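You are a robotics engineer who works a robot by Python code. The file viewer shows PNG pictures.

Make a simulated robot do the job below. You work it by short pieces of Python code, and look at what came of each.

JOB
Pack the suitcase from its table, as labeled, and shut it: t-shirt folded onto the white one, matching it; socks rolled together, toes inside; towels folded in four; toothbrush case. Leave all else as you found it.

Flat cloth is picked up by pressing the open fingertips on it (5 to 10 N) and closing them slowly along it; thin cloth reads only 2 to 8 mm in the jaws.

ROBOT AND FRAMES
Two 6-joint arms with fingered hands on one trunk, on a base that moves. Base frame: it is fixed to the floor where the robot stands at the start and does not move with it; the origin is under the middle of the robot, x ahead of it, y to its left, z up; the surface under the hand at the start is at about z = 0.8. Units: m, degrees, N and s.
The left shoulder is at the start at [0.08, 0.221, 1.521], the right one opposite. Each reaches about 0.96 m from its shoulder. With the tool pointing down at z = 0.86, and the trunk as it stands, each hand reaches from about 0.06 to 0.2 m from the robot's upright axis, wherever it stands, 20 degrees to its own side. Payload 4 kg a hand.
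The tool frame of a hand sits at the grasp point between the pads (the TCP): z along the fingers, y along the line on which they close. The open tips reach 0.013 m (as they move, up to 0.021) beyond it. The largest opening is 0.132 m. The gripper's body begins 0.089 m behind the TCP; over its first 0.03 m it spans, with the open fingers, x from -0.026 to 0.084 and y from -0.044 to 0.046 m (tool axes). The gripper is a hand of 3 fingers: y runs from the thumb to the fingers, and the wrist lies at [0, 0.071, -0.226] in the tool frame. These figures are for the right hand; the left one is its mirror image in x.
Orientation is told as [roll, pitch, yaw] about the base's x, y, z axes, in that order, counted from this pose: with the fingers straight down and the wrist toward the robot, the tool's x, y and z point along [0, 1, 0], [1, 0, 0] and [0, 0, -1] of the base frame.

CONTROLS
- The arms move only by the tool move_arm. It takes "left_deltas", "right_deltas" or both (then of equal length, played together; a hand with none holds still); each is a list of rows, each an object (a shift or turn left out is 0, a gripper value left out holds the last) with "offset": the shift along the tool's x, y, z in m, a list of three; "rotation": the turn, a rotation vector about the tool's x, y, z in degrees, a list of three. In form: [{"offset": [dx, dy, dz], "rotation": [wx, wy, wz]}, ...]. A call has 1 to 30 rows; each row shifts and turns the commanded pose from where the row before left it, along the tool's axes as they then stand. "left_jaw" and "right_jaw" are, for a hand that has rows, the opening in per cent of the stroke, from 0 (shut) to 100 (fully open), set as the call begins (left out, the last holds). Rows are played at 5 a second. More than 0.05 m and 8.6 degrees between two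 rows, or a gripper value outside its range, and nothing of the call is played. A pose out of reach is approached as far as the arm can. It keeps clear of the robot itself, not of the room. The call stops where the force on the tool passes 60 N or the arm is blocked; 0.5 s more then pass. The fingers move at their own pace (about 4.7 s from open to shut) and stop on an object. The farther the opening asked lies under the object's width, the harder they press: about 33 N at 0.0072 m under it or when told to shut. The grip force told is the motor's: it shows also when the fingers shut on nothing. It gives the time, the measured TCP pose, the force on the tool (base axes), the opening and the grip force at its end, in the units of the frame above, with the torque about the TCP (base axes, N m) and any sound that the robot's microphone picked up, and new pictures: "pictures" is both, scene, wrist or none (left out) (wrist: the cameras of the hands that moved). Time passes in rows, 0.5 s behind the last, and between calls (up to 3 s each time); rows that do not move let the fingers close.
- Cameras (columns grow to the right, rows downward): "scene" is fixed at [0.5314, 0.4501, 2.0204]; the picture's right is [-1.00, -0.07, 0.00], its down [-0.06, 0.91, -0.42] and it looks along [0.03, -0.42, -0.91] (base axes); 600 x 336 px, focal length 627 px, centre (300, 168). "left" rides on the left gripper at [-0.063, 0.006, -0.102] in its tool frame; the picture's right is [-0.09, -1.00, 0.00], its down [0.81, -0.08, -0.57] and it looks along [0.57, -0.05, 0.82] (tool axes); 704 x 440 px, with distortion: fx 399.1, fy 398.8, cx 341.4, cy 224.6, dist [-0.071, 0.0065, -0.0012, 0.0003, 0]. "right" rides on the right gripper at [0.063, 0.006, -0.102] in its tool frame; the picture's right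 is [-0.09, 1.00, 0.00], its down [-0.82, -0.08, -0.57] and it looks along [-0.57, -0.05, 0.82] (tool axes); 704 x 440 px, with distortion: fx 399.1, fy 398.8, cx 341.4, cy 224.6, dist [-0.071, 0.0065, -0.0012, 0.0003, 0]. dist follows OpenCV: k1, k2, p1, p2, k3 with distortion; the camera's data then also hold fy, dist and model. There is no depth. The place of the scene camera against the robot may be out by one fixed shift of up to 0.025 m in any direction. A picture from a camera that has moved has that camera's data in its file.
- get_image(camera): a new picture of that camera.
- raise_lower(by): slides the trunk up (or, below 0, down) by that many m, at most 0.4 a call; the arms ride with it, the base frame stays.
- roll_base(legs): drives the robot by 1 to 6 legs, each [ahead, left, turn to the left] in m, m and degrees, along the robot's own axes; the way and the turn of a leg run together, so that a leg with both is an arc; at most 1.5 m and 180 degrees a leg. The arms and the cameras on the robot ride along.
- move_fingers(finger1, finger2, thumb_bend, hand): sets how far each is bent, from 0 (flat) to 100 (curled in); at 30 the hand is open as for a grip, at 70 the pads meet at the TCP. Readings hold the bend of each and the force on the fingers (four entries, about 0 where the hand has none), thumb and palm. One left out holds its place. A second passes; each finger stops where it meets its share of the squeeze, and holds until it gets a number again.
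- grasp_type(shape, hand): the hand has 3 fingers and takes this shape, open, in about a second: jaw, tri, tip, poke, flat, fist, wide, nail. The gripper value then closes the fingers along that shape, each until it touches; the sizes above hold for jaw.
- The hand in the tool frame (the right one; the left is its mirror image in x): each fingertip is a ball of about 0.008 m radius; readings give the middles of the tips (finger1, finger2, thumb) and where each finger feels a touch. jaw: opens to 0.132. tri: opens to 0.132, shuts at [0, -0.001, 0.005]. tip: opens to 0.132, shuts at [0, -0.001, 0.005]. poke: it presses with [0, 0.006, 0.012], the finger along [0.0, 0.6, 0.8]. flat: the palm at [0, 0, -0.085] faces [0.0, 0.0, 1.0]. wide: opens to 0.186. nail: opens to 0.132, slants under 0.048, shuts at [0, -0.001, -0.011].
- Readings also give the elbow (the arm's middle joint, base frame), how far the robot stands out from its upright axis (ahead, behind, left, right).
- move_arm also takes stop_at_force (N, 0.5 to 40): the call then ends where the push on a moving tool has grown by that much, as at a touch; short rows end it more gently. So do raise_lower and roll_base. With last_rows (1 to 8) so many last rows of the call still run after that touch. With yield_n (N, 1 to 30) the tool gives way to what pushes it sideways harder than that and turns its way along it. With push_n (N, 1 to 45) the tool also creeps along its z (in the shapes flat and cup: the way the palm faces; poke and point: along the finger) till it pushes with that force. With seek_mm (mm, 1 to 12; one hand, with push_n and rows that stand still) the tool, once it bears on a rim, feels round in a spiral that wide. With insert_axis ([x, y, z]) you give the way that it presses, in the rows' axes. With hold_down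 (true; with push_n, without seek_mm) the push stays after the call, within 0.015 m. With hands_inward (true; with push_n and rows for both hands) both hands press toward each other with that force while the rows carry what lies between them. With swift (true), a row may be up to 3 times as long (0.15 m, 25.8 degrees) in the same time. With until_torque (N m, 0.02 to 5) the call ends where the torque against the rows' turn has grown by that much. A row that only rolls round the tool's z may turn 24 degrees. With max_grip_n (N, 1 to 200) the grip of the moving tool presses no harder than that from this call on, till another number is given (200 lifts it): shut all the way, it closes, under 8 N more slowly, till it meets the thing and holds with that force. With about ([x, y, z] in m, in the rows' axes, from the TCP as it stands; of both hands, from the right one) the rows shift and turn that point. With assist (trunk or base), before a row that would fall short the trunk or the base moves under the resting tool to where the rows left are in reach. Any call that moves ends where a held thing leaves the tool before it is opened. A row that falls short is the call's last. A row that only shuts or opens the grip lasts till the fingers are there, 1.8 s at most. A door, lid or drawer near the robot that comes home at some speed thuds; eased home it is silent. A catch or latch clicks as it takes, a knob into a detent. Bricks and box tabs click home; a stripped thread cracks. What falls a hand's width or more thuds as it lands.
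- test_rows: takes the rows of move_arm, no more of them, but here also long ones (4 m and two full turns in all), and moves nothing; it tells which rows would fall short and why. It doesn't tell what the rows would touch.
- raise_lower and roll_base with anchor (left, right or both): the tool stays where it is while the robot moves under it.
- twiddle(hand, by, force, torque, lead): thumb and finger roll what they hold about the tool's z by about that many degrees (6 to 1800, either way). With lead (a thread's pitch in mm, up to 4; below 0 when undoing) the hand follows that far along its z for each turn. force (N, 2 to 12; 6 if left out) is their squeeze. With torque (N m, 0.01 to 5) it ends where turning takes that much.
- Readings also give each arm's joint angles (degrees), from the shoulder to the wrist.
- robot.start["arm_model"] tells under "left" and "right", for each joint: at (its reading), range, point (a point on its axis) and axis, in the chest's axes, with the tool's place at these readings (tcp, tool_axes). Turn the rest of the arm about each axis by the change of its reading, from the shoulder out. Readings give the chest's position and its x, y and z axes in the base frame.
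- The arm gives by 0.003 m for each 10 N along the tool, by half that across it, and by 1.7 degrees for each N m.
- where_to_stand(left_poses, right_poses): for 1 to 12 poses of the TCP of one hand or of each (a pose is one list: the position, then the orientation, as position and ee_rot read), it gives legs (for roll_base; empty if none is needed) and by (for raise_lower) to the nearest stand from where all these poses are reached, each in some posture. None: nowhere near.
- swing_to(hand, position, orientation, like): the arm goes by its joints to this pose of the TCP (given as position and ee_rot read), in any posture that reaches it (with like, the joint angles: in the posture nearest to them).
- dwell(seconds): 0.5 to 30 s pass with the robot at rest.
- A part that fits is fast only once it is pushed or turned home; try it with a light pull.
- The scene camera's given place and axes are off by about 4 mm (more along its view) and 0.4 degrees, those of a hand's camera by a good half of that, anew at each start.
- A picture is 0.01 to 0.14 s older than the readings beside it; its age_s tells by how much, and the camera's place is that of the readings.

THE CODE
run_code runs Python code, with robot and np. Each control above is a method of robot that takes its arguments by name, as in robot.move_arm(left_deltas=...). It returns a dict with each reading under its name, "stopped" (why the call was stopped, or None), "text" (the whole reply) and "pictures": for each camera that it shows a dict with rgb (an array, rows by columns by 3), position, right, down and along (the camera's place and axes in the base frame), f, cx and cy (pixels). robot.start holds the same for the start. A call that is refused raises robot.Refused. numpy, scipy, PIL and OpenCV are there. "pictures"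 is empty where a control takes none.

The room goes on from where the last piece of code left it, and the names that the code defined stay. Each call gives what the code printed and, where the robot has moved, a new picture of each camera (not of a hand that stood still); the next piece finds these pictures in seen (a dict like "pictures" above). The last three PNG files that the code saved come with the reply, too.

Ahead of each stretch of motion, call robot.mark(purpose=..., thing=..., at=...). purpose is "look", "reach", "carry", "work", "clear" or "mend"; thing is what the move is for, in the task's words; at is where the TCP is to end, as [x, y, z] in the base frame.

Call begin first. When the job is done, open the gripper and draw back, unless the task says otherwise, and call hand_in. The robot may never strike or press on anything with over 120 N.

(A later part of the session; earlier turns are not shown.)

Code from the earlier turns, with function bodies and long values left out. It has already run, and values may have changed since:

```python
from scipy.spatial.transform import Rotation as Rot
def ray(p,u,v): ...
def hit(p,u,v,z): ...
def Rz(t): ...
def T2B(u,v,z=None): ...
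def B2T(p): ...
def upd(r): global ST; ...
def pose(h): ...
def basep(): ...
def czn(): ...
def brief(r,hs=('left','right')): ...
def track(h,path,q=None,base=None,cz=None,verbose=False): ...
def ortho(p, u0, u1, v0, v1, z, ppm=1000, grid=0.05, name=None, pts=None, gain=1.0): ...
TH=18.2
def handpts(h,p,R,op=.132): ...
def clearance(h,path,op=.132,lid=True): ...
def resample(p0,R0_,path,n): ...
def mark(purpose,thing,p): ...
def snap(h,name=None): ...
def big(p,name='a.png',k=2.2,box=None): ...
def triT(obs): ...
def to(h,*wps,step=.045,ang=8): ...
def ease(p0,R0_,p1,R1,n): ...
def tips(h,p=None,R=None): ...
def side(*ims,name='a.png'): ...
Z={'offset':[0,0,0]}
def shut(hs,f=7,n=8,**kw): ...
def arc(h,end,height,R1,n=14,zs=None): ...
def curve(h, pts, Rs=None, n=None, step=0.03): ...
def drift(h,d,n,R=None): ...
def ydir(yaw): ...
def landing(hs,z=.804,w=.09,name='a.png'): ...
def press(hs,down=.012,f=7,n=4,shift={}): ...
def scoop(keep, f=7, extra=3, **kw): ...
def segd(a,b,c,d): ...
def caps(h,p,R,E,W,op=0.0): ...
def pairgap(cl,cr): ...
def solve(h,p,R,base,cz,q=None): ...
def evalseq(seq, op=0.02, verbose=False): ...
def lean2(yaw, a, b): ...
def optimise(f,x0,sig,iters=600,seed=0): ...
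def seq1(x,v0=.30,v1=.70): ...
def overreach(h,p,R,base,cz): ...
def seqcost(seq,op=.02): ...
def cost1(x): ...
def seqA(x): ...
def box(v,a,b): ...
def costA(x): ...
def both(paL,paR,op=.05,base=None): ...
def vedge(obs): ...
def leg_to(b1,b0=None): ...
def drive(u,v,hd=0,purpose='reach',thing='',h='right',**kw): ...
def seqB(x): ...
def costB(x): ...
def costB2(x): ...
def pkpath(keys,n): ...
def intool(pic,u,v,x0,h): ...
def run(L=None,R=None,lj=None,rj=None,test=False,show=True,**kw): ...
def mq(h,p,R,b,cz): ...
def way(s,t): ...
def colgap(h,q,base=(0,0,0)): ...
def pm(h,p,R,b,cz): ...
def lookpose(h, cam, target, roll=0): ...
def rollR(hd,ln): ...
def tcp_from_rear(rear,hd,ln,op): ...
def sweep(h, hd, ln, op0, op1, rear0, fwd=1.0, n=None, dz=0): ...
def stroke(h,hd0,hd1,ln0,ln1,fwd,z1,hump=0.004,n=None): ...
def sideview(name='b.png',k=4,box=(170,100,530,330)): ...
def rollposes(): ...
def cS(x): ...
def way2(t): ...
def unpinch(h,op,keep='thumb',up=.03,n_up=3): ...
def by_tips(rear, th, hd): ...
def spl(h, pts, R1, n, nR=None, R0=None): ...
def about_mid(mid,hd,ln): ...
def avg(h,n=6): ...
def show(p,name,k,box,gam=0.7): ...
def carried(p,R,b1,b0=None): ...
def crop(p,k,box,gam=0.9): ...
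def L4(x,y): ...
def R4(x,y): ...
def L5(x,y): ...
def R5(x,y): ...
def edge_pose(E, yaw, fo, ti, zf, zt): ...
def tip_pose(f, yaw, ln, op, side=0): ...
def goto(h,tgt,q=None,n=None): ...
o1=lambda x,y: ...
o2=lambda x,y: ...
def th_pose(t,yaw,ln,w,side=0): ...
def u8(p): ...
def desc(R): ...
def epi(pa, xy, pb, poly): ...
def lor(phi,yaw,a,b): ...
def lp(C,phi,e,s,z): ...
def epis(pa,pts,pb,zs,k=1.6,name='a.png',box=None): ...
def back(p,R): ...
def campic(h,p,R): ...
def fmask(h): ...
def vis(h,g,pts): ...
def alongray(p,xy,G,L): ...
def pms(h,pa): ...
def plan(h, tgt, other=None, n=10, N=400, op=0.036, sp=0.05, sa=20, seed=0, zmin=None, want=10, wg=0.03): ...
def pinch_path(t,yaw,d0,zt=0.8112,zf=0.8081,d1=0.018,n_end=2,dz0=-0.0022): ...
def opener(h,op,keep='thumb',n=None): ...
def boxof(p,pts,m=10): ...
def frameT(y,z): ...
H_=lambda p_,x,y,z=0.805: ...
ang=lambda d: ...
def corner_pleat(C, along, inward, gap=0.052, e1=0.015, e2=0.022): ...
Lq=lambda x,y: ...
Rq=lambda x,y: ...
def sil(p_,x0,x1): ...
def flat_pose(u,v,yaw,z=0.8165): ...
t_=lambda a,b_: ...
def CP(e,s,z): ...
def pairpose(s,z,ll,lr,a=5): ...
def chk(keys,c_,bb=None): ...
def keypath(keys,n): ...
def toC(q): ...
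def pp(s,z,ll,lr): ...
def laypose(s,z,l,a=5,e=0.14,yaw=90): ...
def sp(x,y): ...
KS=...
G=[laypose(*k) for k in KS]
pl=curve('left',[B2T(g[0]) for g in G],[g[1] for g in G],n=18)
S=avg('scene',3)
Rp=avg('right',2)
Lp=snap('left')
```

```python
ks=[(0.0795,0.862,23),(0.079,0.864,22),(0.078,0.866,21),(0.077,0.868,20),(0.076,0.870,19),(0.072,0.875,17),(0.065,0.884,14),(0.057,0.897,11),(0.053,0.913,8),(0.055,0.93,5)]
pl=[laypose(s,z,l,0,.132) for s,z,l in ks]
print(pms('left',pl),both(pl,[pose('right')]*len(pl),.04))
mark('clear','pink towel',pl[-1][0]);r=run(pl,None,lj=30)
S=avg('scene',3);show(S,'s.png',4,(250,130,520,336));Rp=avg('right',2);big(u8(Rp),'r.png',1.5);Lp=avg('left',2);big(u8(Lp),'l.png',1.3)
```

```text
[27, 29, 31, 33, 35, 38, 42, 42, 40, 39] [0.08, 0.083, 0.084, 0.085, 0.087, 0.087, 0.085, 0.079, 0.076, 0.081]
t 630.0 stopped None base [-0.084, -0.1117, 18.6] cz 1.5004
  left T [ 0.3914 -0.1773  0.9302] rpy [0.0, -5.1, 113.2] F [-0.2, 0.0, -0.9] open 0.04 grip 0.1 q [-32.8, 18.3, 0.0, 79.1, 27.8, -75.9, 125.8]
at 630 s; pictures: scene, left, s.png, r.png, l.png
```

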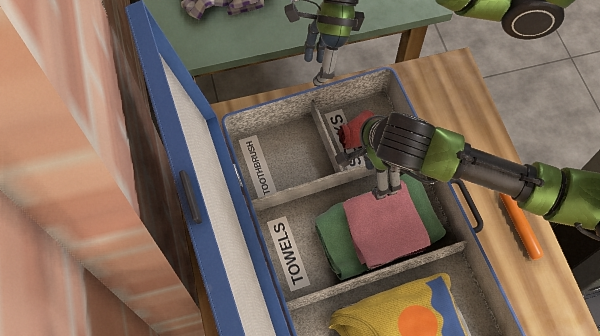

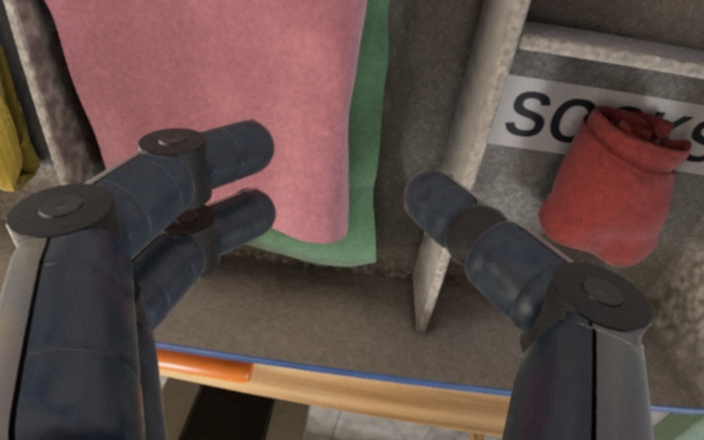

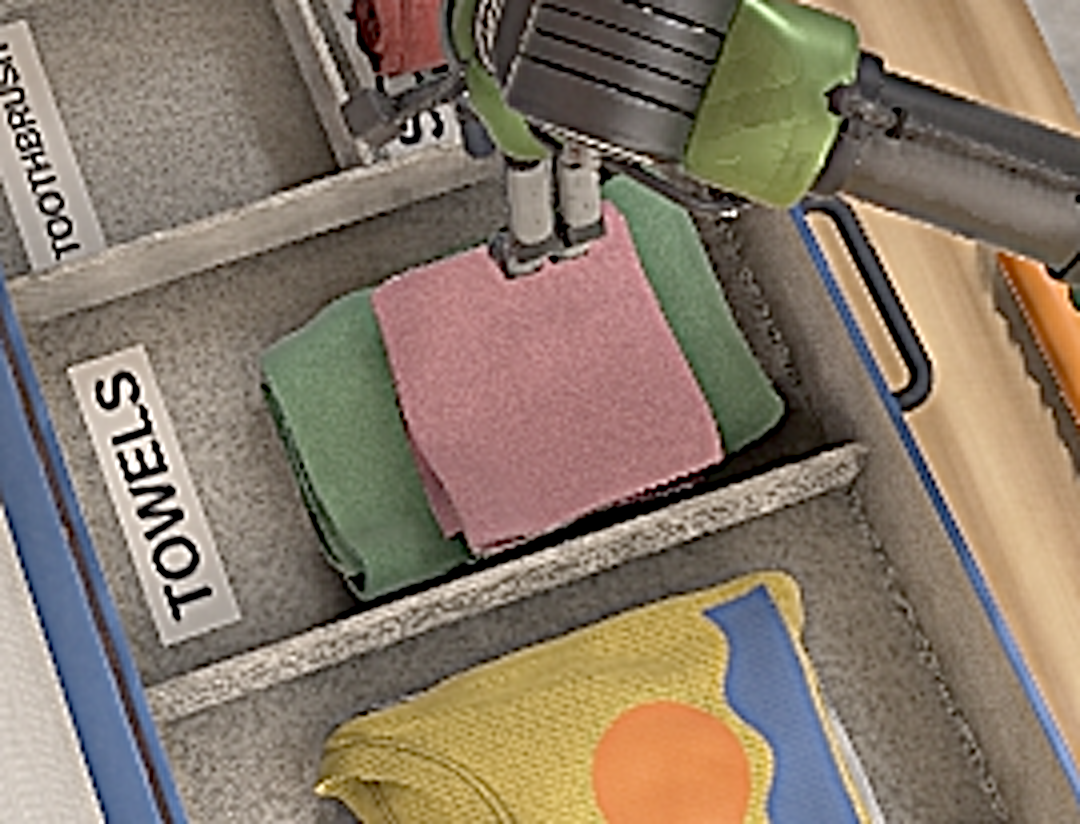

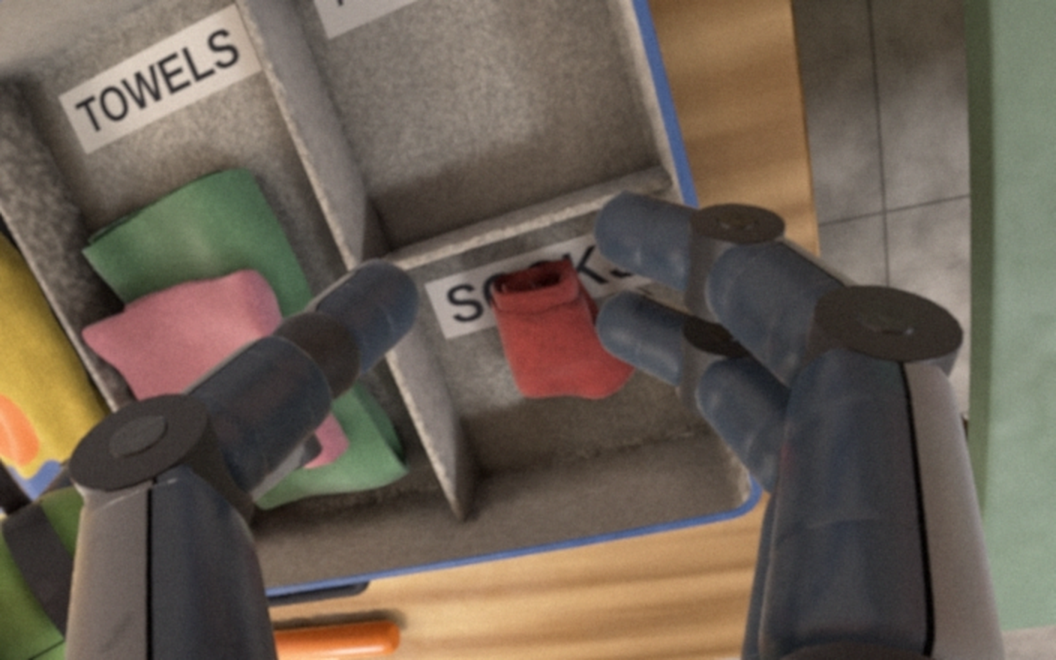

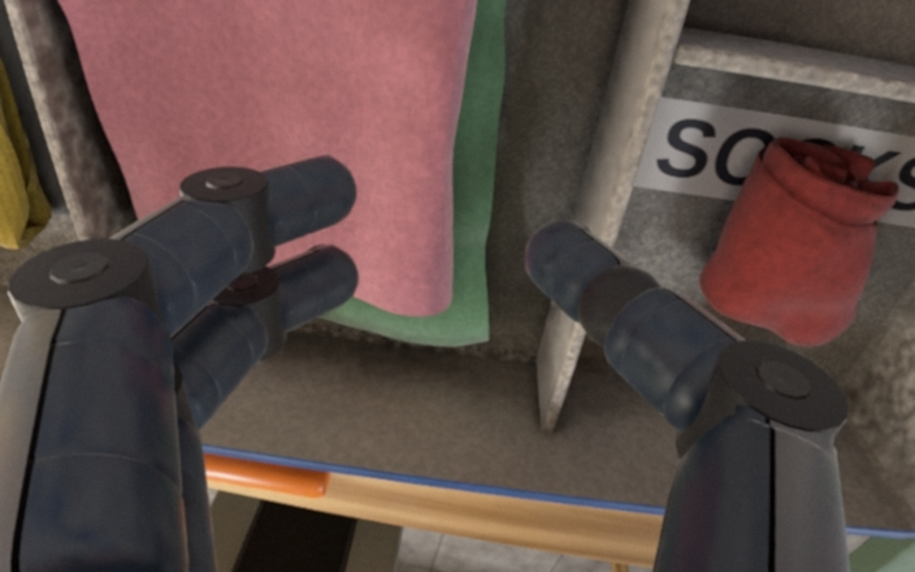

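```python
def sp(x,y): return 250+x/4,130+y/4
for nm,obs in dict(pfl=[(S,*sp(478,555)),(Rp,85/1.5,331/1.5)],pfr=[(S,*sp(374,288)),(Rp,258/1.5,272/1.5)],pnr=[(S,*sp(612,200)),(Rp,346/1.5,450/1.5),(Lp,450/1.3,308/1.3)],gfl=[(S,*sp(365,575)),(Rp,83/1.5,249/1.5)],gfr=[(S,*sp(262,358)),(Rp,248/1.5,172/1.5)]).items():
    X,e=triT(obs);print(nm,np.round(toC(X),3),e)
show(S,'s.png',9,(305,165,455,290))
```

```text
pfl [0.192 0.203 0.854] [0.0032, 0.0032]
pfr [0.19  0.059 0.854] [0.0031, 0.0031]
pnr [0.063 0.054 0.856] [0.0062, 0.0056, 0.003]
gfl [0.243 0.19  0.835] [0.0024, 0.0024]
gfr [0.249 0.061 0.815] [0.0023, 0.0023]
at 630 s; pictures: s.png
```

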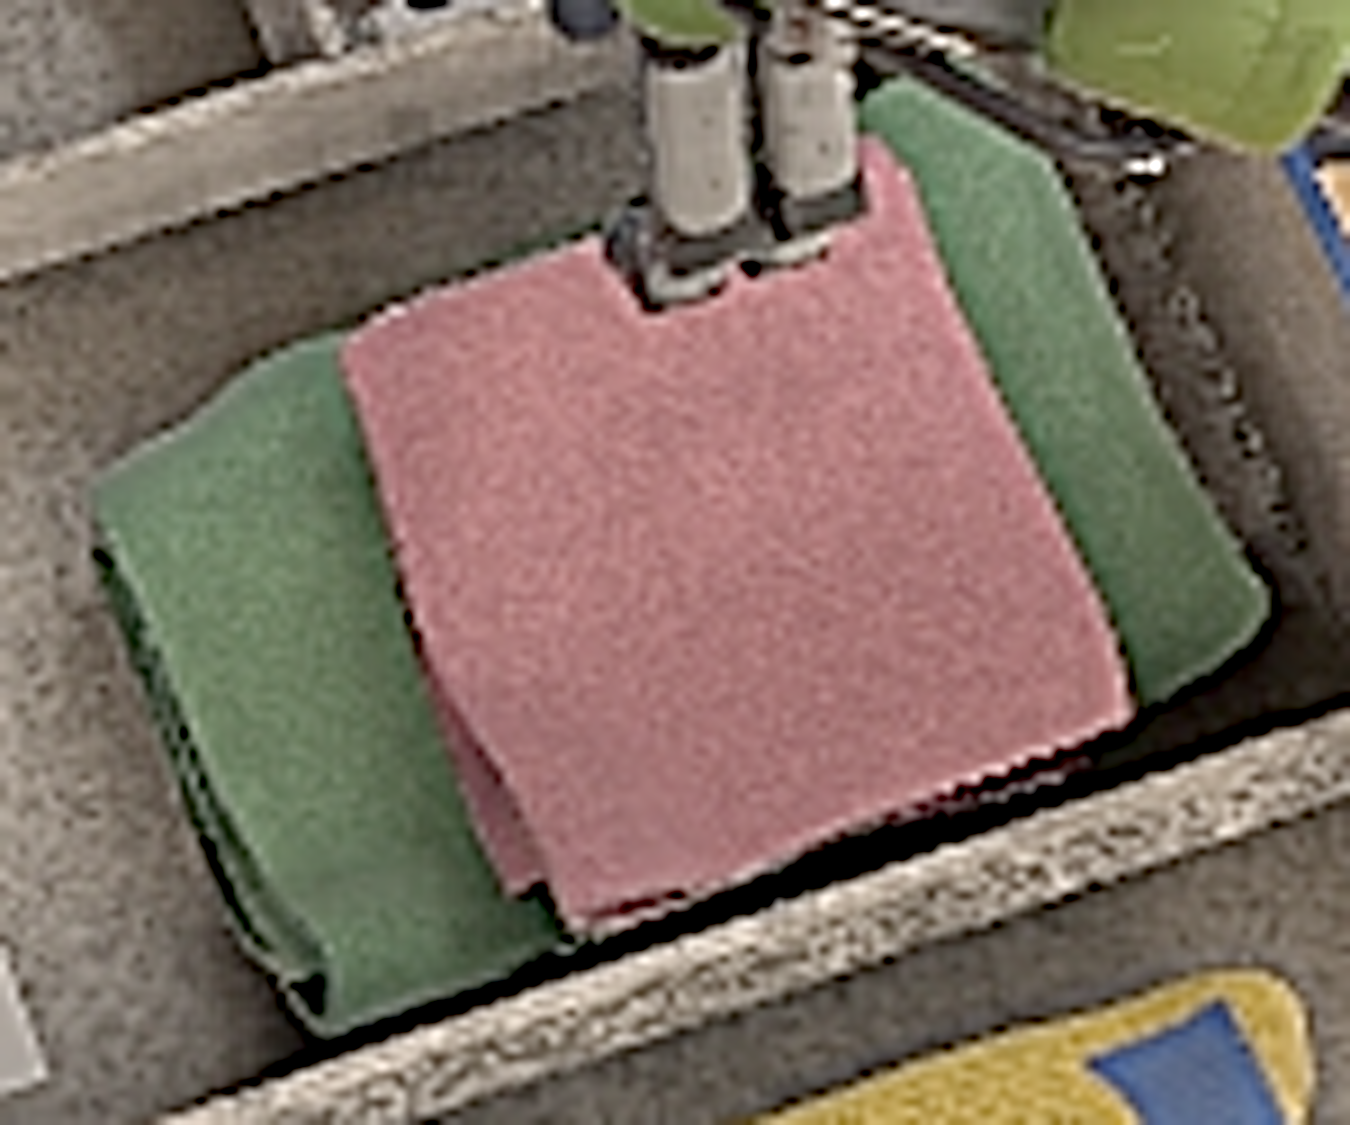

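```python
S=avg('scene',8);show(S,'s.png',10,(150,140,260,250),0.6);show(S,'s2.png',7,(110,0,260,150),0.6)
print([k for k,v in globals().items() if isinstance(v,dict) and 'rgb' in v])
```

```text
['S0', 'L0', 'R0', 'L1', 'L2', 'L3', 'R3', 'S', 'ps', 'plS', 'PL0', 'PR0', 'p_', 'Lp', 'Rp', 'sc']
at 630 s; pictures: s.png, s2.png
```

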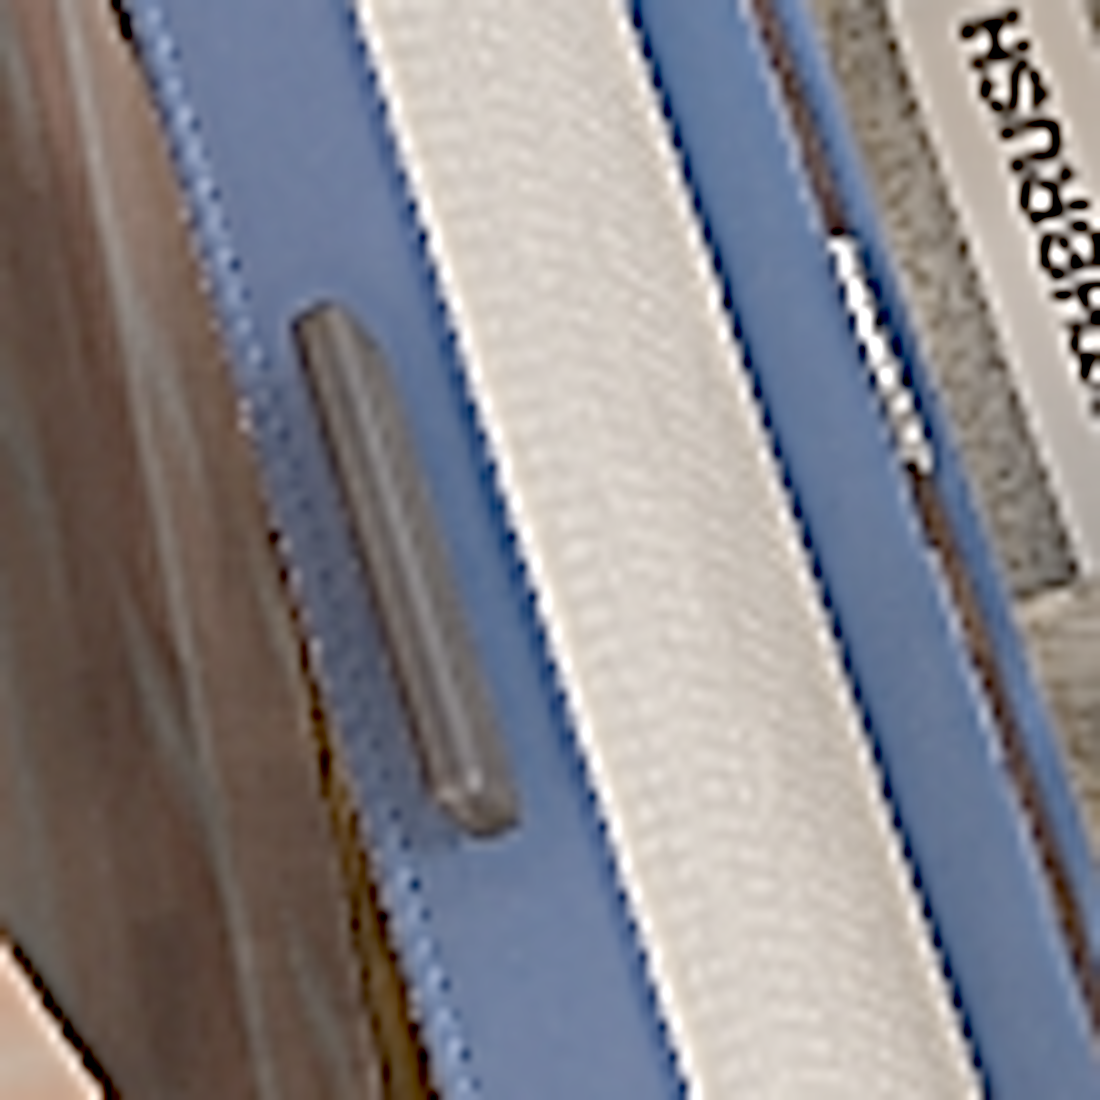

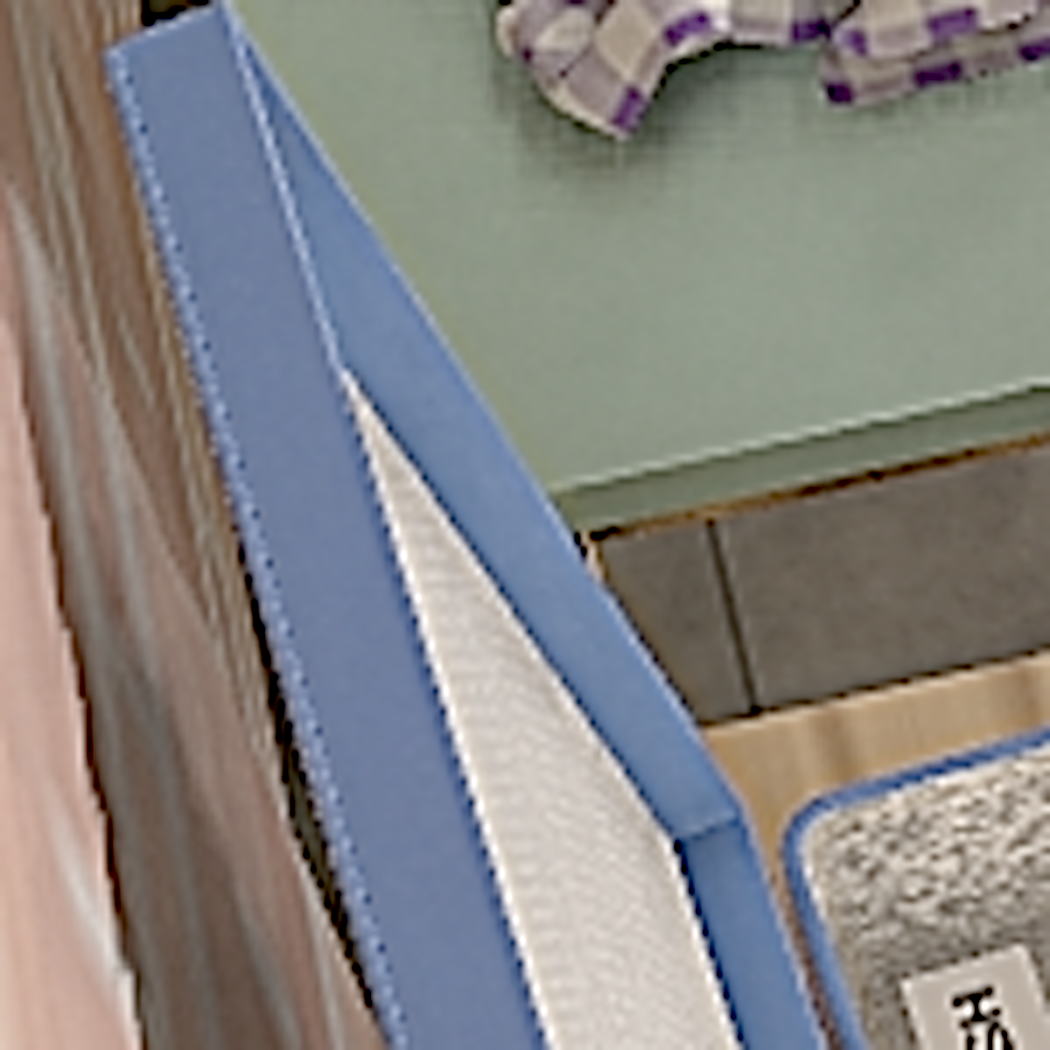

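```python
def rayC(p,x,y):
    o=np.array(p['position']);d=ray(p,x,y);a=np.array(toC(B2T(o)));bb_=np.array(toC(B2T(o+d)));return a,bb_-a
def onS(p,x,y,s): a,d=rayC(p,x,y);return a+d*(s-a[1])/d[1]
def onZ(p,x,y,z): a,d=rayC(p,x,y);return a+d*(z-a[2])/d[2]
f2=lambda x,y:(110+x/7-.43,y/7-.43);f1=lambda x,y:(150+x/10-.45,140+y/10-.45)
print('rim pts',[onZ(S,*q,0.892).round(3) for q in (f2(790,870),f2(900,772),f2(1040,735),f2(850,1040),f1(990,560))])
print('front rim',[onZ(S,*q,0.892).round(3) for q in ((398,78),(451,181),(480,240),(519,320))])
c0=onZ(S,*f2(742,812),0.897);print('lid bottom corner',c0.round(3))
for s in (c0[1],c0[1]+.005):
    t0=onS(S,*f2(222,3),s);t1=onS(S,*f2(108,55),s);b0=onS(S,*f2(742,812),s);b1=onS(S,*f2(678,842),s)
    print(s,t0.round(3),t1.round(3),b0.round(3),b1.round(3),np.linalg.norm(t0-b0),np.degrees(np.arctan2(t0[0]-b0[0],t0[2]-b0[2])))
print('hinge',[onZ(S,*f1(*q),0.895).round(3) for q in((840,240),(918,465))])
for z in(1.26,1.28,1.30):
    print(z,'tab',[onZ(S,*f1(*q),z).round(3) for q in((300,325),(335,305),(385,350),(440,795),(475,785),(515,820),(480,835))],'edge',[onZ(S,*f1(*q),z).round(3) for q in((360,0),(690,1090),(135,0),(455,1090))])
```

```text
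rim pts [array([ 0.367, -0.171,  0.892]), array([ 0.327, -0.192,  0.892]), array([ 0.285, -0.19 ,  0.892]), array([ 0.367, -0.112,  0.892]), array([ 0.364, -0.002,  0.892])]
front rim [array([-0.016, -0.154,  0.892]), array([-0.021,  0.1  ,  0.892]), array([-0.021,  0.229,  0.892]), array([-0.019,  0.387,  0.892])]
lid bottom corner [ 0.376 -0.191  0.897]
-0.19127874564459935 [ 0.441 -0.191  1.281] [ 0.468 -0.191  1.275] [ 0.376 -0.191  0.897] [ 0.396 -0.191  0.89 ] 0.38981404234322437 9.568921521416248
-0.18627874564459934 [ 0.441 -0.186  1.287] [ 0.468 -0.186  1.281] [ 0.376 -0.186  0.905] [ 0.396 -0.186  0.898] 0.3868666162773581 9.568921521416254
hinge [array([ 0.372, -0.076,  0.895]), array([ 0.371, -0.024,  0.895])]
1.26 tab [array([0.46, 0.09, 1.26]), array([0.454, 0.089, 1.26 ]), array([0.45 , 0.097, 1.26 ]), array([0.46, 0.16, 1.26]), array([0.455, 0.16 , 1.26 ]), array([0.452, 0.167, 1.26 ]), array([0.457, 0.167, 1.26 ])] edge [array([0.44 , 0.045, 1.26 ]), array([0.441, 0.209, 1.26 ]), array([0.469, 0.035, 1.26 ]), array([0.468, 0.199, 1.26 ])]
1.28 tab [array([0.459, 0.1  , 1.28 ]), array([0.454, 0.099, 1.28 ]), array([0.449, 0.107, 1.28 ]), array([0.459, 0.168, 1.28 ]), array([0.454, 0.168, 1.28 ]), array([0.451, 0.175, 1.28 ]), array([0.456, 0.175, 1.28 ])] edge [array([0.439, 0.056, 1.28 ]), array([0.44 , 0.216, 1.28 ]), array([0.467, 0.047, 1.28 ]), array([0.467, 0.206, 1.28 ])]
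1.3 tab [array([0.458, 0.11 , 1.3  ]), array([0.453, 0.109, 1.3  ]), array([0.449, 0.117, 1.3  ]), array([0.458, 0.177, 1.3  ]), array([0.453, 0.177, 1.3  ]), array([0.45 , 0.183, 1.3  ]), array([0.455, 0.183, 1.3  ])] edge [array([0.439, 0.068, 1.3  ]), array([0.44 , 0.222, 1.3  ]), array([0.466, 0.058, 1.3  ]), array([0.466, 0.213, 1.3  ])]
at 630 s; pictures: none, as the robot has not moved
```

```python
show(S,'s.png',12,(485,175,560,270),0.8)
ortho(u8(S),0.03,0.25,-0.2,0.1,0.813,3500,.02,'o.png')
```

```text
at 630 s; pictures: s.png, o.png
```

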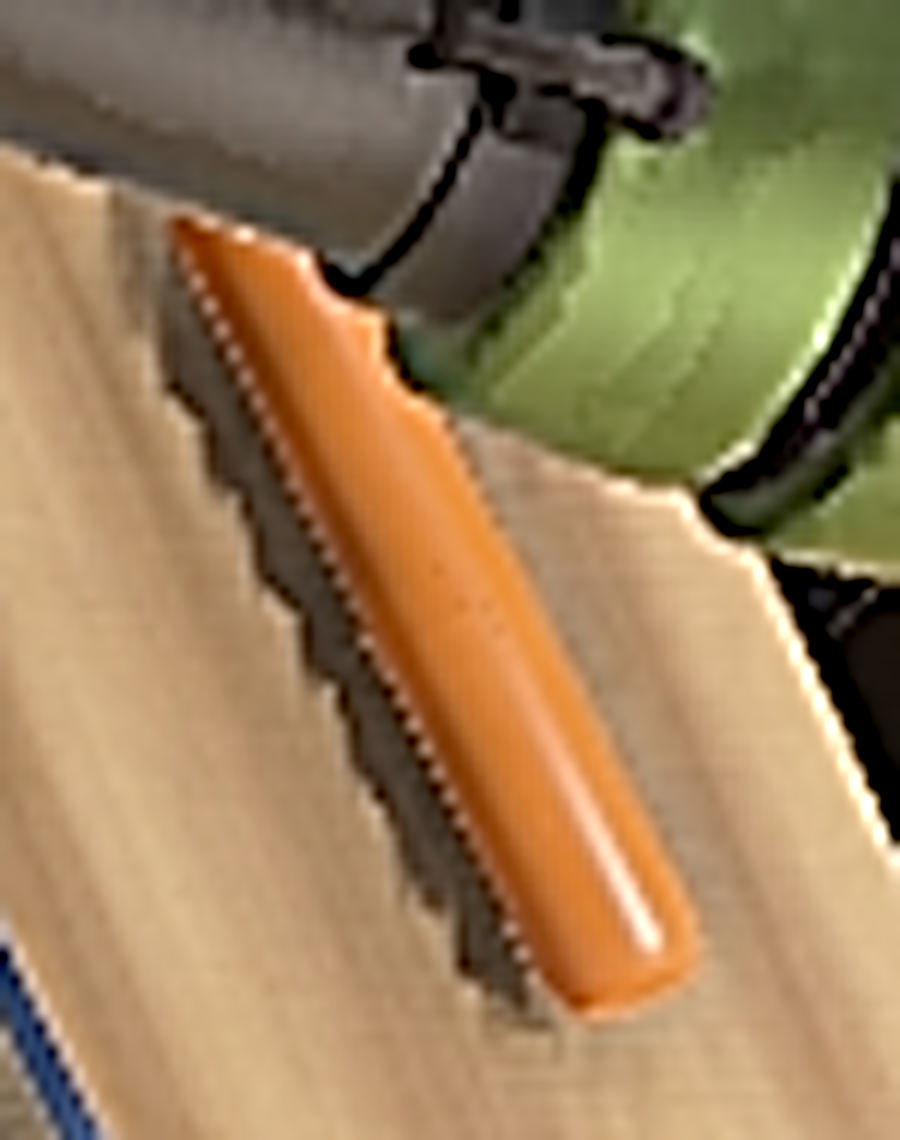

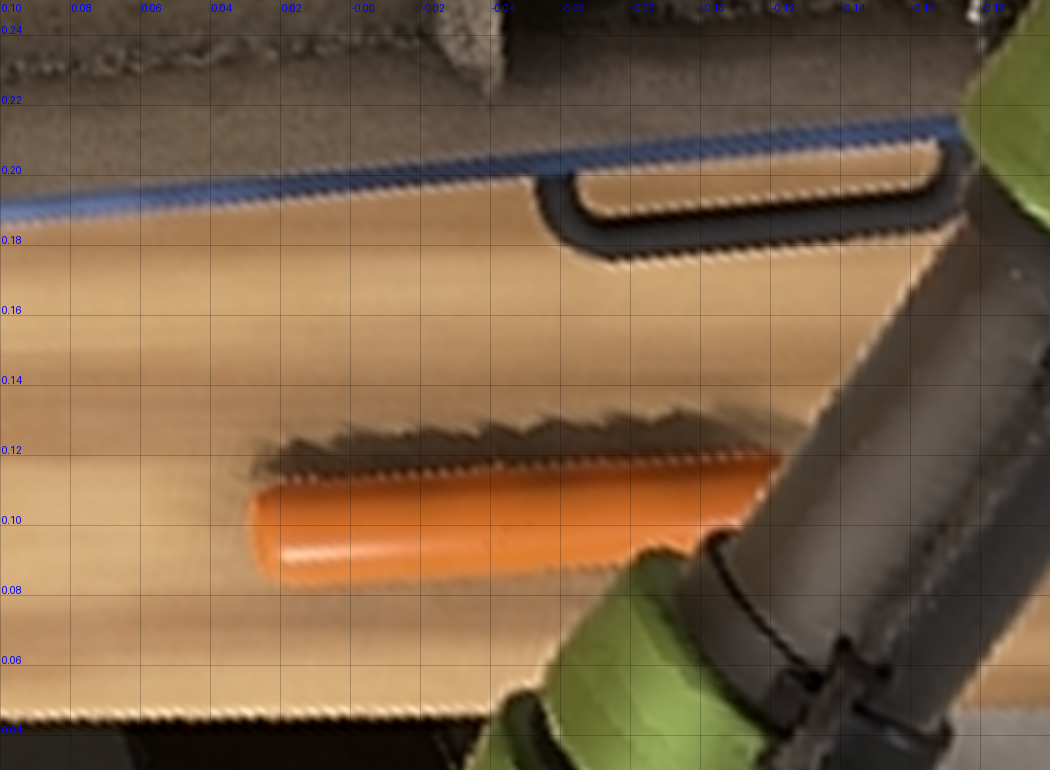

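```python
b=basep();cz=czn()
def caseR(yaw,a,bl):  # a: roll about the case's axis, bl: lean along it
    return Rz(yaw)@lean2(0,a,bl)
for bl in (0,8,14):
  print('bl',bl,'pick',[int(pm('right',T2B(.106,-.051,.82),caseR(3.5,a,bl),b,cz)) for a in(0,5,8)])
  for yaw in(-40,-50,-60):
    for c in(1.50,1.46,1.42):
        print('   ',yaw,c,[[int(pm('right',T2B(.535,-.313,z),caseR(yaw,a,bl),b,c)) for z in(.827,.92)] for a in(0,6,10)],clearance('right',[(T2B(.535,-.313,.827),caseR(yaw,6,bl))],.05)['lid'])
```

```text
bl 0 pick [4, 8, 10]
    -40 1.5 [[-49, -2], [-43, 6], [-39, 6]] 0.049
    -40 1.46 [[-42, -1], [-36, -1], [0, 0]] 0.049
    -40 1.42 [[-36, -8], [5, -8], [9, -7]] 0.049
    -50 1.5 [[-47, 1], [-42, 8], [-39, 9]] 0.044
    -50 1.46 [[-40, 0], [-35, 1], [1, 2]] 0.044
    -50 1.42 [[-2, -5], [8, -4], [11, -3]] 0.044
    -60 1.5 [[-45, 6], [-40, 11], [-38, 12]] 0.038
    -60 1.46 [[-38, 3], [-1, 4], [3, 5]] 0.038
    -60 1.42 [[2, -2], [11, -1], [14, 0]] 0.038
bl 8 pick [7, 11, 14]
    -40 1.5 [[-45, 5], [-39, 5], [-35, 6]] 0.057
    -40 1.46 [[-38, -2], [0, 0], [8, 0]] 0.057
    -40 1.42 [[1, -8], [8, -6], [9, -5]] 0.057
    -50 1.5 [[-42, 7], [-37, 8], [-2, 10]] 0.059
    -50 1.46 [[-35, 0], [5, 2], [12, 3]] 0.059
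    -50 1.42 [[7, -4], [11, -3], [12, -1]] 0.059
    -60 1.5 [[-39, 11], [-35, 12], [1, 13]] 0.054
    -60 1.46 [[0, 4], [10, 6], [15, 7]] 0.054
    -60 1.42 [[13, 0], [14, 1], [15, 2]] 0.054
bl 14 pick [9, 14, 16]
    -40 1.5 [[-43, 5], [-37, 6], [-1, 7]] 0.057
    -40 1.46 [[-36, -1], [5, 0], [13, 1]] 0.057
    -40 1.42 [[6, -7], [8, -5], [10, -4]] 0.057
    -50 1.5 [[-39, 8], [-2, 9], [3, 11]] 0.06
    -50 1.46 [[0, 1], [11, 3], [18, 5]] 0.06
    -50 1.42 [[10, -3], [12, -1], [13, 0]] 0.06
    -60 1.5 [[-36, 12], [2, 14], [8, 15]] 0.064
    -60 1.46 [[7, 6], [17, 8], [23, 9]] 0.064
    -60 1.42 [[14, 1], [16, 3], [17, 4]] 0.064
at 630 s; pictures: none, as the robot has not moved
```

```python
n=18
tl=(T2B(0.33,0.38,0.97),lean2(100,10,0))
pl=spl('left',[(0.375,-0.02,0.965),B2T(tl[0])],tl[1],15);pl+=[pl[-1]]*(n-15)
print(pms('left',pl),clearance('left',pl,.04))
tr=(T2B(0.106,-0.051,0.872),caseR(3.5,14,16))
best=None
for via in [((0.27,-0.24,0.985),(0.125,-0.09,0.925)),((0.25,-0.27,0.97),(0.12,-0.11,0.915)),((0.28,-0.20,0.98),(0.13,-0.075,0.925))]:
  for ex in [(0,0),(8,-8),(14,-10),(14,-16),(20,-10)]:
    pr=spl('right',[*via,B2T(tr[0])],tr[1],n)
    pr=[(p,Rot.from_rotvec(Rz(TH)@np.array([*ex,0])*np.radians(np.sin(np.pi*(i+1)/n))).as_matrix()@R) for i,(p,R) in enumerate(pr)]
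    m=pms('right',pr);g=both(pl,pr,.055);print(via,ex,min(m),m[-1],min(g) if not isinstance(g,str) else g,clearance('right',pr,.055))
```

```text
[37, 34, 32, 30, 28, 26, 23, 21, 17, 14, 10, 6, 3, 0, -1, -1, -1, -1] {'wall': 0.3, 'lid': 0.185, 'case': 0.031, 'table': 0.121}
((0.27, -0.24, 0.985), (0.125, -0.09, 0.925)) (0, 0) 0 16 0.071 {'wall': 0.309, 'lid': 0.211, 'case': 0.055, 'table': 0.05}
((0.27, -0.24, 0.985), (0.125, -0.09, 0.925)) (8, -8) 3 16 0.072 {'wall': 0.312, 'lid': 0.214, 'case': 0.054, 'table': 0.05}
((0.27, -0.24, 0.985), (0.125, -0.09, 0.925)) (14, -10) 1 16 0.072 {'wall': 0.312, 'lid': 0.215, 'case': 0.052, 'table': 0.05}
((0.27, -0.24, 0.985), (0.125, -0.09, 0.925)) (14, -16) -1 16 0.072 {'wall': 0.314, 'lid': 0.217, 'case': 0.054, 'table': 0.05}
((0.27, -0.24, 0.985), (0.125, -0.09, 0.925)) (20, -10) -1 16 0.073 {'wall': 0.312, 'lid': 0.215, 'case': 0.049, 'table': 0.05}
((0.25, -0.27, 0.97), (0.12, -0.11, 0.915)) (0, 0) -2 16 0.075 {'wall': 0.312, 'lid': 0.214, 'case': 0.047, 'table': 0.05}
((0.25, -0.27, 0.97), (0.12, -0.11, 0.915)) (8, -8) -2 16 0.076 {'wall': 0.315, 'lid': 0.218, 'case': 0.046, 'table': 0.05}
((0.25, -0.27, 0.97), (0.12, -0.11, 0.915)) (14, -10) -7 16 0.077 {'wall': 0.316, 'lid': 0.218, 'case': 0.043, 'table': 0.05}
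((0.25, -0.27, 0.97), (0.12, -0.11, 0.915)) (14, -16) -12 16 0.077 {'wall': 0.318, 'lid': 0.221, 'case': 0.045, 'table': 0.05}
((0.25, -0.27, 0.97), (0.12, -0.11, 0.915)) (20, -10) -9 16 0.078 {'wall': 0.316, 'lid': 0.219, 'case': 0.04, 'table': 0.05}
((0.28, -0.2, 0.98), (0.13, -0.075, 0.925)) (0, 0) 4 16 0.065 {'wall': 0.305, 'lid': 0.206, 'case': 0.049, 'table': 0.05}
((0.28, -0.2, 0.98), (0.13, -0.075, 0.925)) (8, -8) 8 16 0.066 {'wall': 0.308, 'lid': 0.21, 'case': 0.049, 'table': 0.05}
((0.28, -0.2, 0.98), (0.13, -0.075, 0.925)) (14, -10) 8 16 0.067 {'wall': 0.309, 'lid': 0.211, 'case': 0.047, 'table': 0.05}
((0.28, -0.2, 0.98), (0.13, -0.075, 0.925)) (14, -16) 6 16 0.067 {'wall': 0.311, 'lid': 0.213, 'case': 0.049, 'table': 0.05}
((0.28, -0.2, 0.98), (0.13, -0.075, 0.925)) (20, -10) 6 16 0.068 {'wall': 0.309, 'lid': 0.211, 'case': 0.045, 'table': 0.05}
at 630 s; pictures: none, as the robot has not moved
```

```python
tl=(T2B(0.33,0.37,0.965),lean2(105,20,10))
pl=spl('left',[(0.375,-0.02,0.965),B2T(tl[0])],tl[1],15);pl+=[pl[-1]]*(n-15)
pr=spl('right',[(0.28,-0.19,0.975),(0.13,-0.07,0.922),B2T(tr[0])],tr[1],n)
pr=[(p,Rot.from_rotvec(Rz(TH)@np.array([11,-9,0])*np.radians(np.sin(np.pi*(i+1)/n))).as_matrix()@R) for i,(p,R) in enumerate(pr)]
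ml,mr,g=pms('left',pl),pms('right',pr),both(pl,pr,.055);print(ml,mr,g,clearance('left',pl,.04),clearance('right',pr,.055),track('right',pr))
if min(ml+mr)>=6:
    mark('reach','toothbrush case',pr[-1][0]);r=run(pl,pr,rj=40)
    Rp=avg('right',2);big(u8(Rp),'r.png',1.5);ortho(u8(Rp),0.03,0.25,-0.2,0.06,0.813,3500,.02,'o.png')
```

```text
[37, 35, 34, 32, 31, 30, 29, 27, 26, 24, 22, 19, 16, 14, 12, 12, 12, 12] [10, 9, 9, 9, 9, 10, 11, 11, 14, 18, 21, 22, 23, 24, 25, 22, 19, 16] [0.065, 0.062, 0.065, 0.07, 0.084, 0.106, 0.133, 0.162, 0.195, 0.222, 0.241, 0.227, 0.208, 0.188, 0.18, 0.173, 0.17, 0.17] {'wall': 0.31, 'lid': 0.186, 'case': 0.031, 'table': 0.121} {'wall': 0.308, 'lid': 0.209, 'case': 0.044, 'table': 0.05} {'margin': np.float64(9.3), 'jump': np.float64(8.1), 'umax': np.float64(0.518), 'q': array([-49., -21., 111.,  29., -98.,  43.])}
t 635.1 stopped None base [-0.084, -0.1117, 18.6] cz 1.5004
  left T [0.3318 0.3702 0.9628] rpy [-22.0, -4.1, 124.0] F [-1.0, 1.0, -0.5] open 0.04 grip 0.0 q [43.6, -0.8, 0.0, 105.8, 42.3, -102.5, 63.8]
  right T [ 0.1058 -0.0511  0.8715] rpy [16.2, -13.7, 19.8] F [0.4, 0.4, 0.0] open 0.0524 grip 0.1 q [-49.5, -21.0, 0.0, 111.0, 28.8, -98.1, 42.6]
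at 635 s; pictures: scene, right, left, r.png, o.png
```

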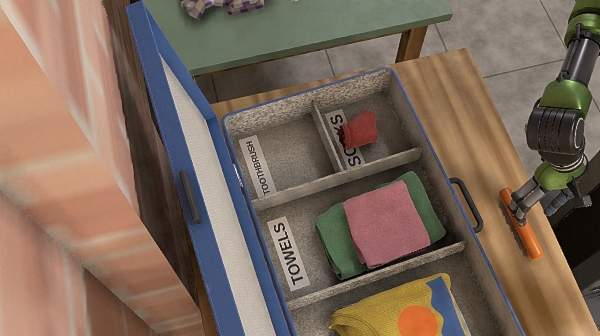

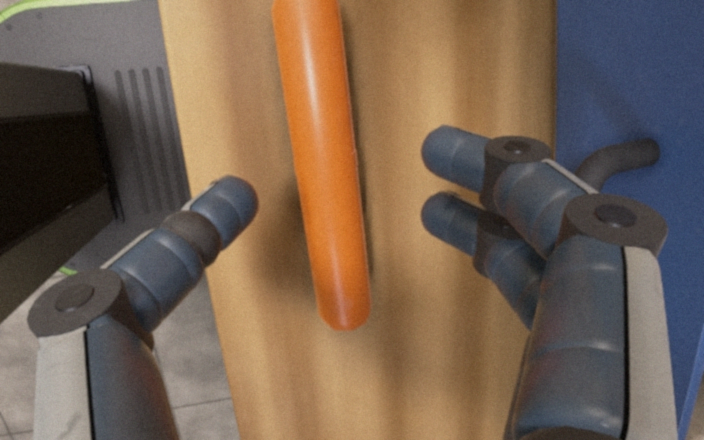

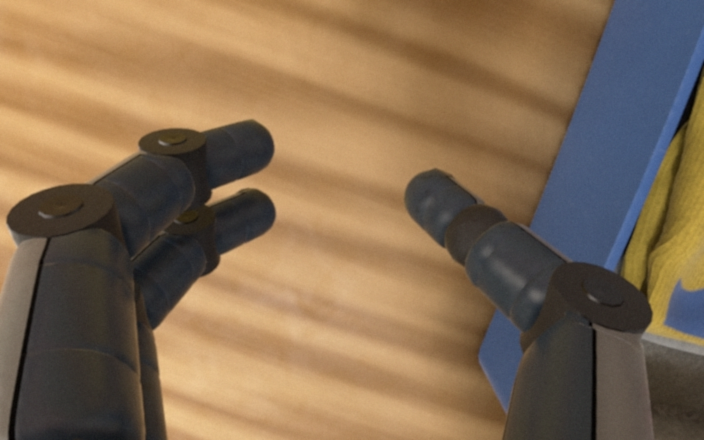

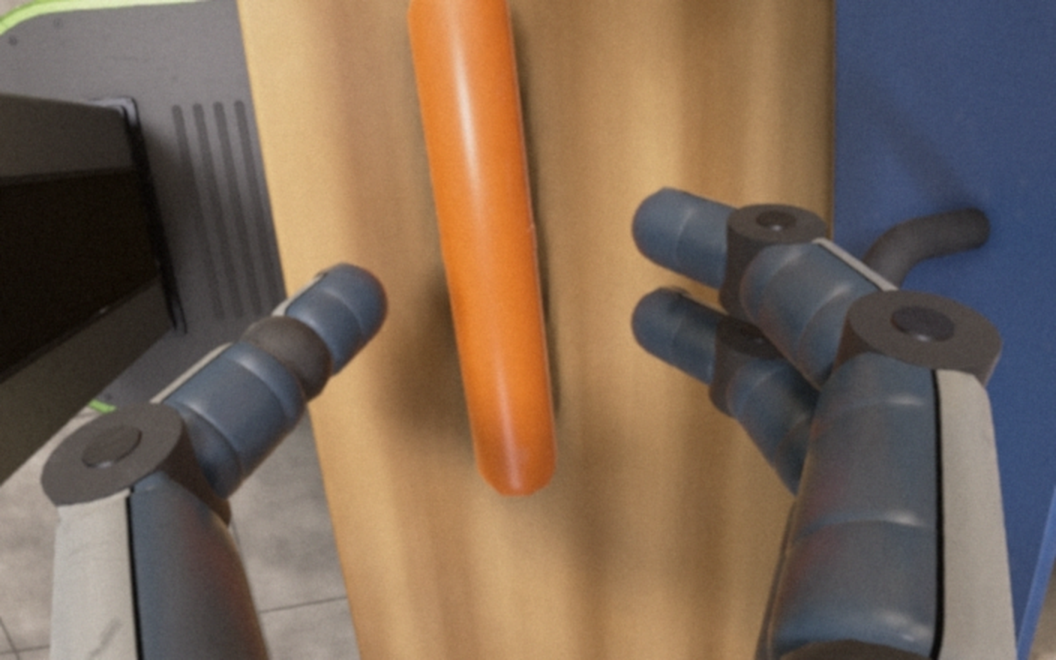

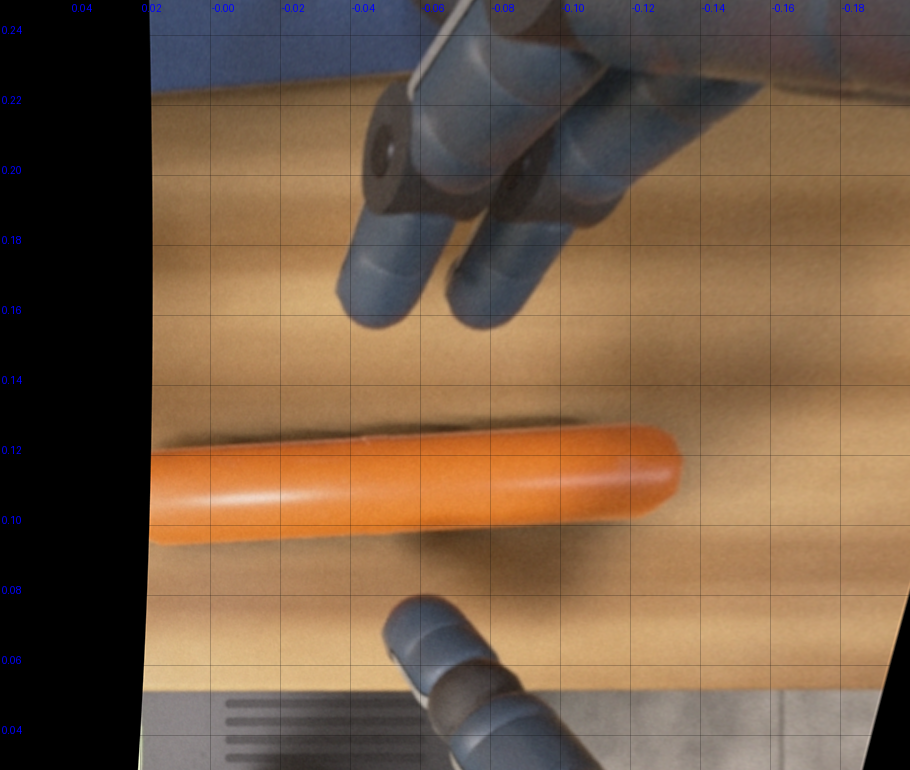

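```python
Rg=caseR(3,6,12);pg=T2B(0.1113,-0.051,0.8158)-Rg@np.array([0,0,.005])
pr=ease(*pose('right'),pg,Rg,5) if False else resample(*pose('right'),[(pg+[0,0,.012],Rg)],3)+[(pg+[0,0,.004],Rg),(pg,Rg)]
print(pms('right',pr),[tips('right',*pr[-1])])
mark('reach','toothbrush case',pg);r=run(None,pr)
r=upd(robot.move_arm(right_deltas=[Z]*6,right_jaw=0,max_grip_n=14));brief(r,['right']);print(r['right_finger forces'],tips('right'))
Rp=snap('right');big(u8(Rp),'r.png',1.3)
```

```text
[15, 13, 12, 13, 13] [array([[ 0.1446, -0.0382,  0.8219],
       [ 0.146 , -0.0623,  0.8172],
       [ 0.0767, -0.0525,  0.8128]])]
t 636.4 stopped None base [-0.084, -0.1117, 18.6] cz 1.5004
  right T [ 0.1109 -0.0519  0.8208] rpy [12.1, -6.0, 20.5] F [0.2, 0.5, 0.1] open 0.0524 grip 0.1 q [-46.1, -14.3, 0.0, 97.2, 31.0, -100.9, 40.1]
t 639.2 stopped None base [-0.084, -0.1117, 18.6] cz 1.5004
  right T [ 0.1111 -0.0519  0.8206] rpy [12.1, -6.0, 20.5] F [0.3, 0.4, 0.4] open 0.0223 grip 14.0 q [-46.1, -14.3, 0.0, 97.2, 30.9, -100.8, 40.0]
[7.1, 6.0, 0.0, 0.1, 13.0, 0.0] [[ 0.1302 -0.0385  0.8197]
 [ 0.1323 -0.0623  0.8158]
 [ 0.093  -0.0519  0.8143]]
at 639 s; pictures: scene, right, r.png
```

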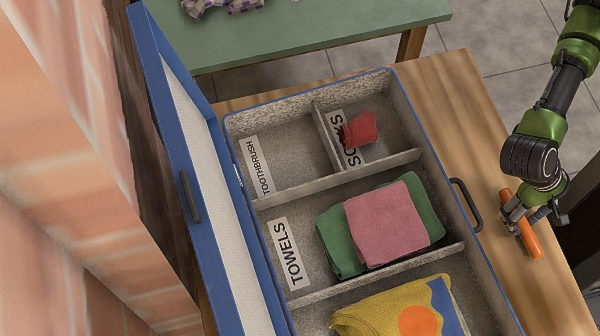

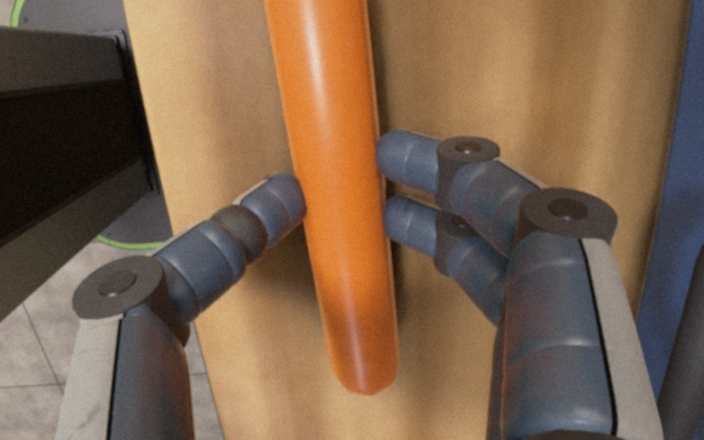

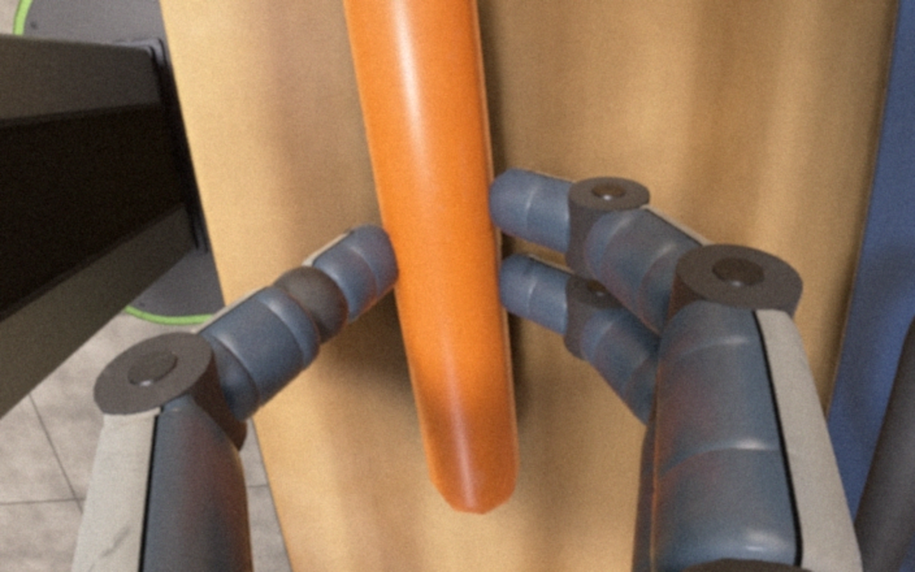

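```python
ctr=CP(0.268,-0.095,0.92);print(ctr)
Rp_=caseR(-50,8,12)
tr=(T2B(ctr[0],ctr[1],0.915),caseR(-50,11,13))
pr=curve('right',[(0.113,-0.054,0.865),(0.16,-0.09,0.93),(0.33,-0.20,0.945),(0.48,-0.285,0.935),B2T(tr[0])],[caseR(2,12,14),caseR(-6,22,20),caseR(-26,22,18),caseR(-45,14,15),tr[1]],step=.035)
print(len(pr),pms('right',pr),clearance('right',pr,.03),both([pose('left')]*len(pr),pr,.04))
print([np.round(B2T(p),3).tolist() for p,R in pr])
loc=Rg.T@(T2B(0.1115,-0.051,0.8135)-pg);ax=Rg.T@(Rz(TH+3)@np.array([0,1.,0]))
print([[np.round(B2T(p+R@(loc+k*ax)),3).tolist() for k in(-.08,.08)] for p,R in pr[2:9]])
```

```text
[ 0.5403 -0.3143  0.92  ]
17 [14, 15, 15, 17, 14, 11, 9, 7, 6, 5, 4, 3, 3, 4, 6, 8, 13] {'wall': 0.216, 'lid': 0.078, 'case': 0.007, 'table': 0.038} [0.183, 0.173, 0.182, 0.202, 0.226, 0.254, 0.285, 0.319, 0.345, 0.35, 0.354, 0.356, 0.361, 0.37, 0.383, 0.4, 0.423]
[[0.112, -0.053, 0.856], [0.119, -0.059, 0.887], [0.139, -0.075, 0.916], [0.162, -0.092, 0.931], [0.186, -0.108, 0.935], [0.214, -0.127, 0.939], [0.243, -0.146, 0.942], [0.274, -0.165, 0.944], [0.304, -0.184, 0.945], [0.334, -0.202, 0.945], [0.363, -0.22, 0.944], [0.393, -0.237, 0.943], [0.422, -0.254, 0.941], [0.452, -0.27, 0.938], [0.482, -0.286, 0.935], [0.511, -0.3, 0.927], [0.54, -0.314, 0.915]]
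[[[0.137, -0.152, 0.901], [0.147, 0.006, 0.918]], [[0.156, -0.169, 0.913], [0.174, -0.011, 0.935]], [[0.176, -0.185, 0.918], [0.203, -0.029, 0.939]], [[0.198, -0.203, 0.922], [0.235, -0.048, 0.943]], [[0.223, -0.221, 0.925], [0.269, -0.069, 0.945]], [[0.249, -0.239, 0.928], [0.304, -0.09, 0.947]], [[0.276, -0.257, 0.929], [0.339, -0.111, 0.947]]]
at 639 s; pictures: none, as the robot has not moved
```

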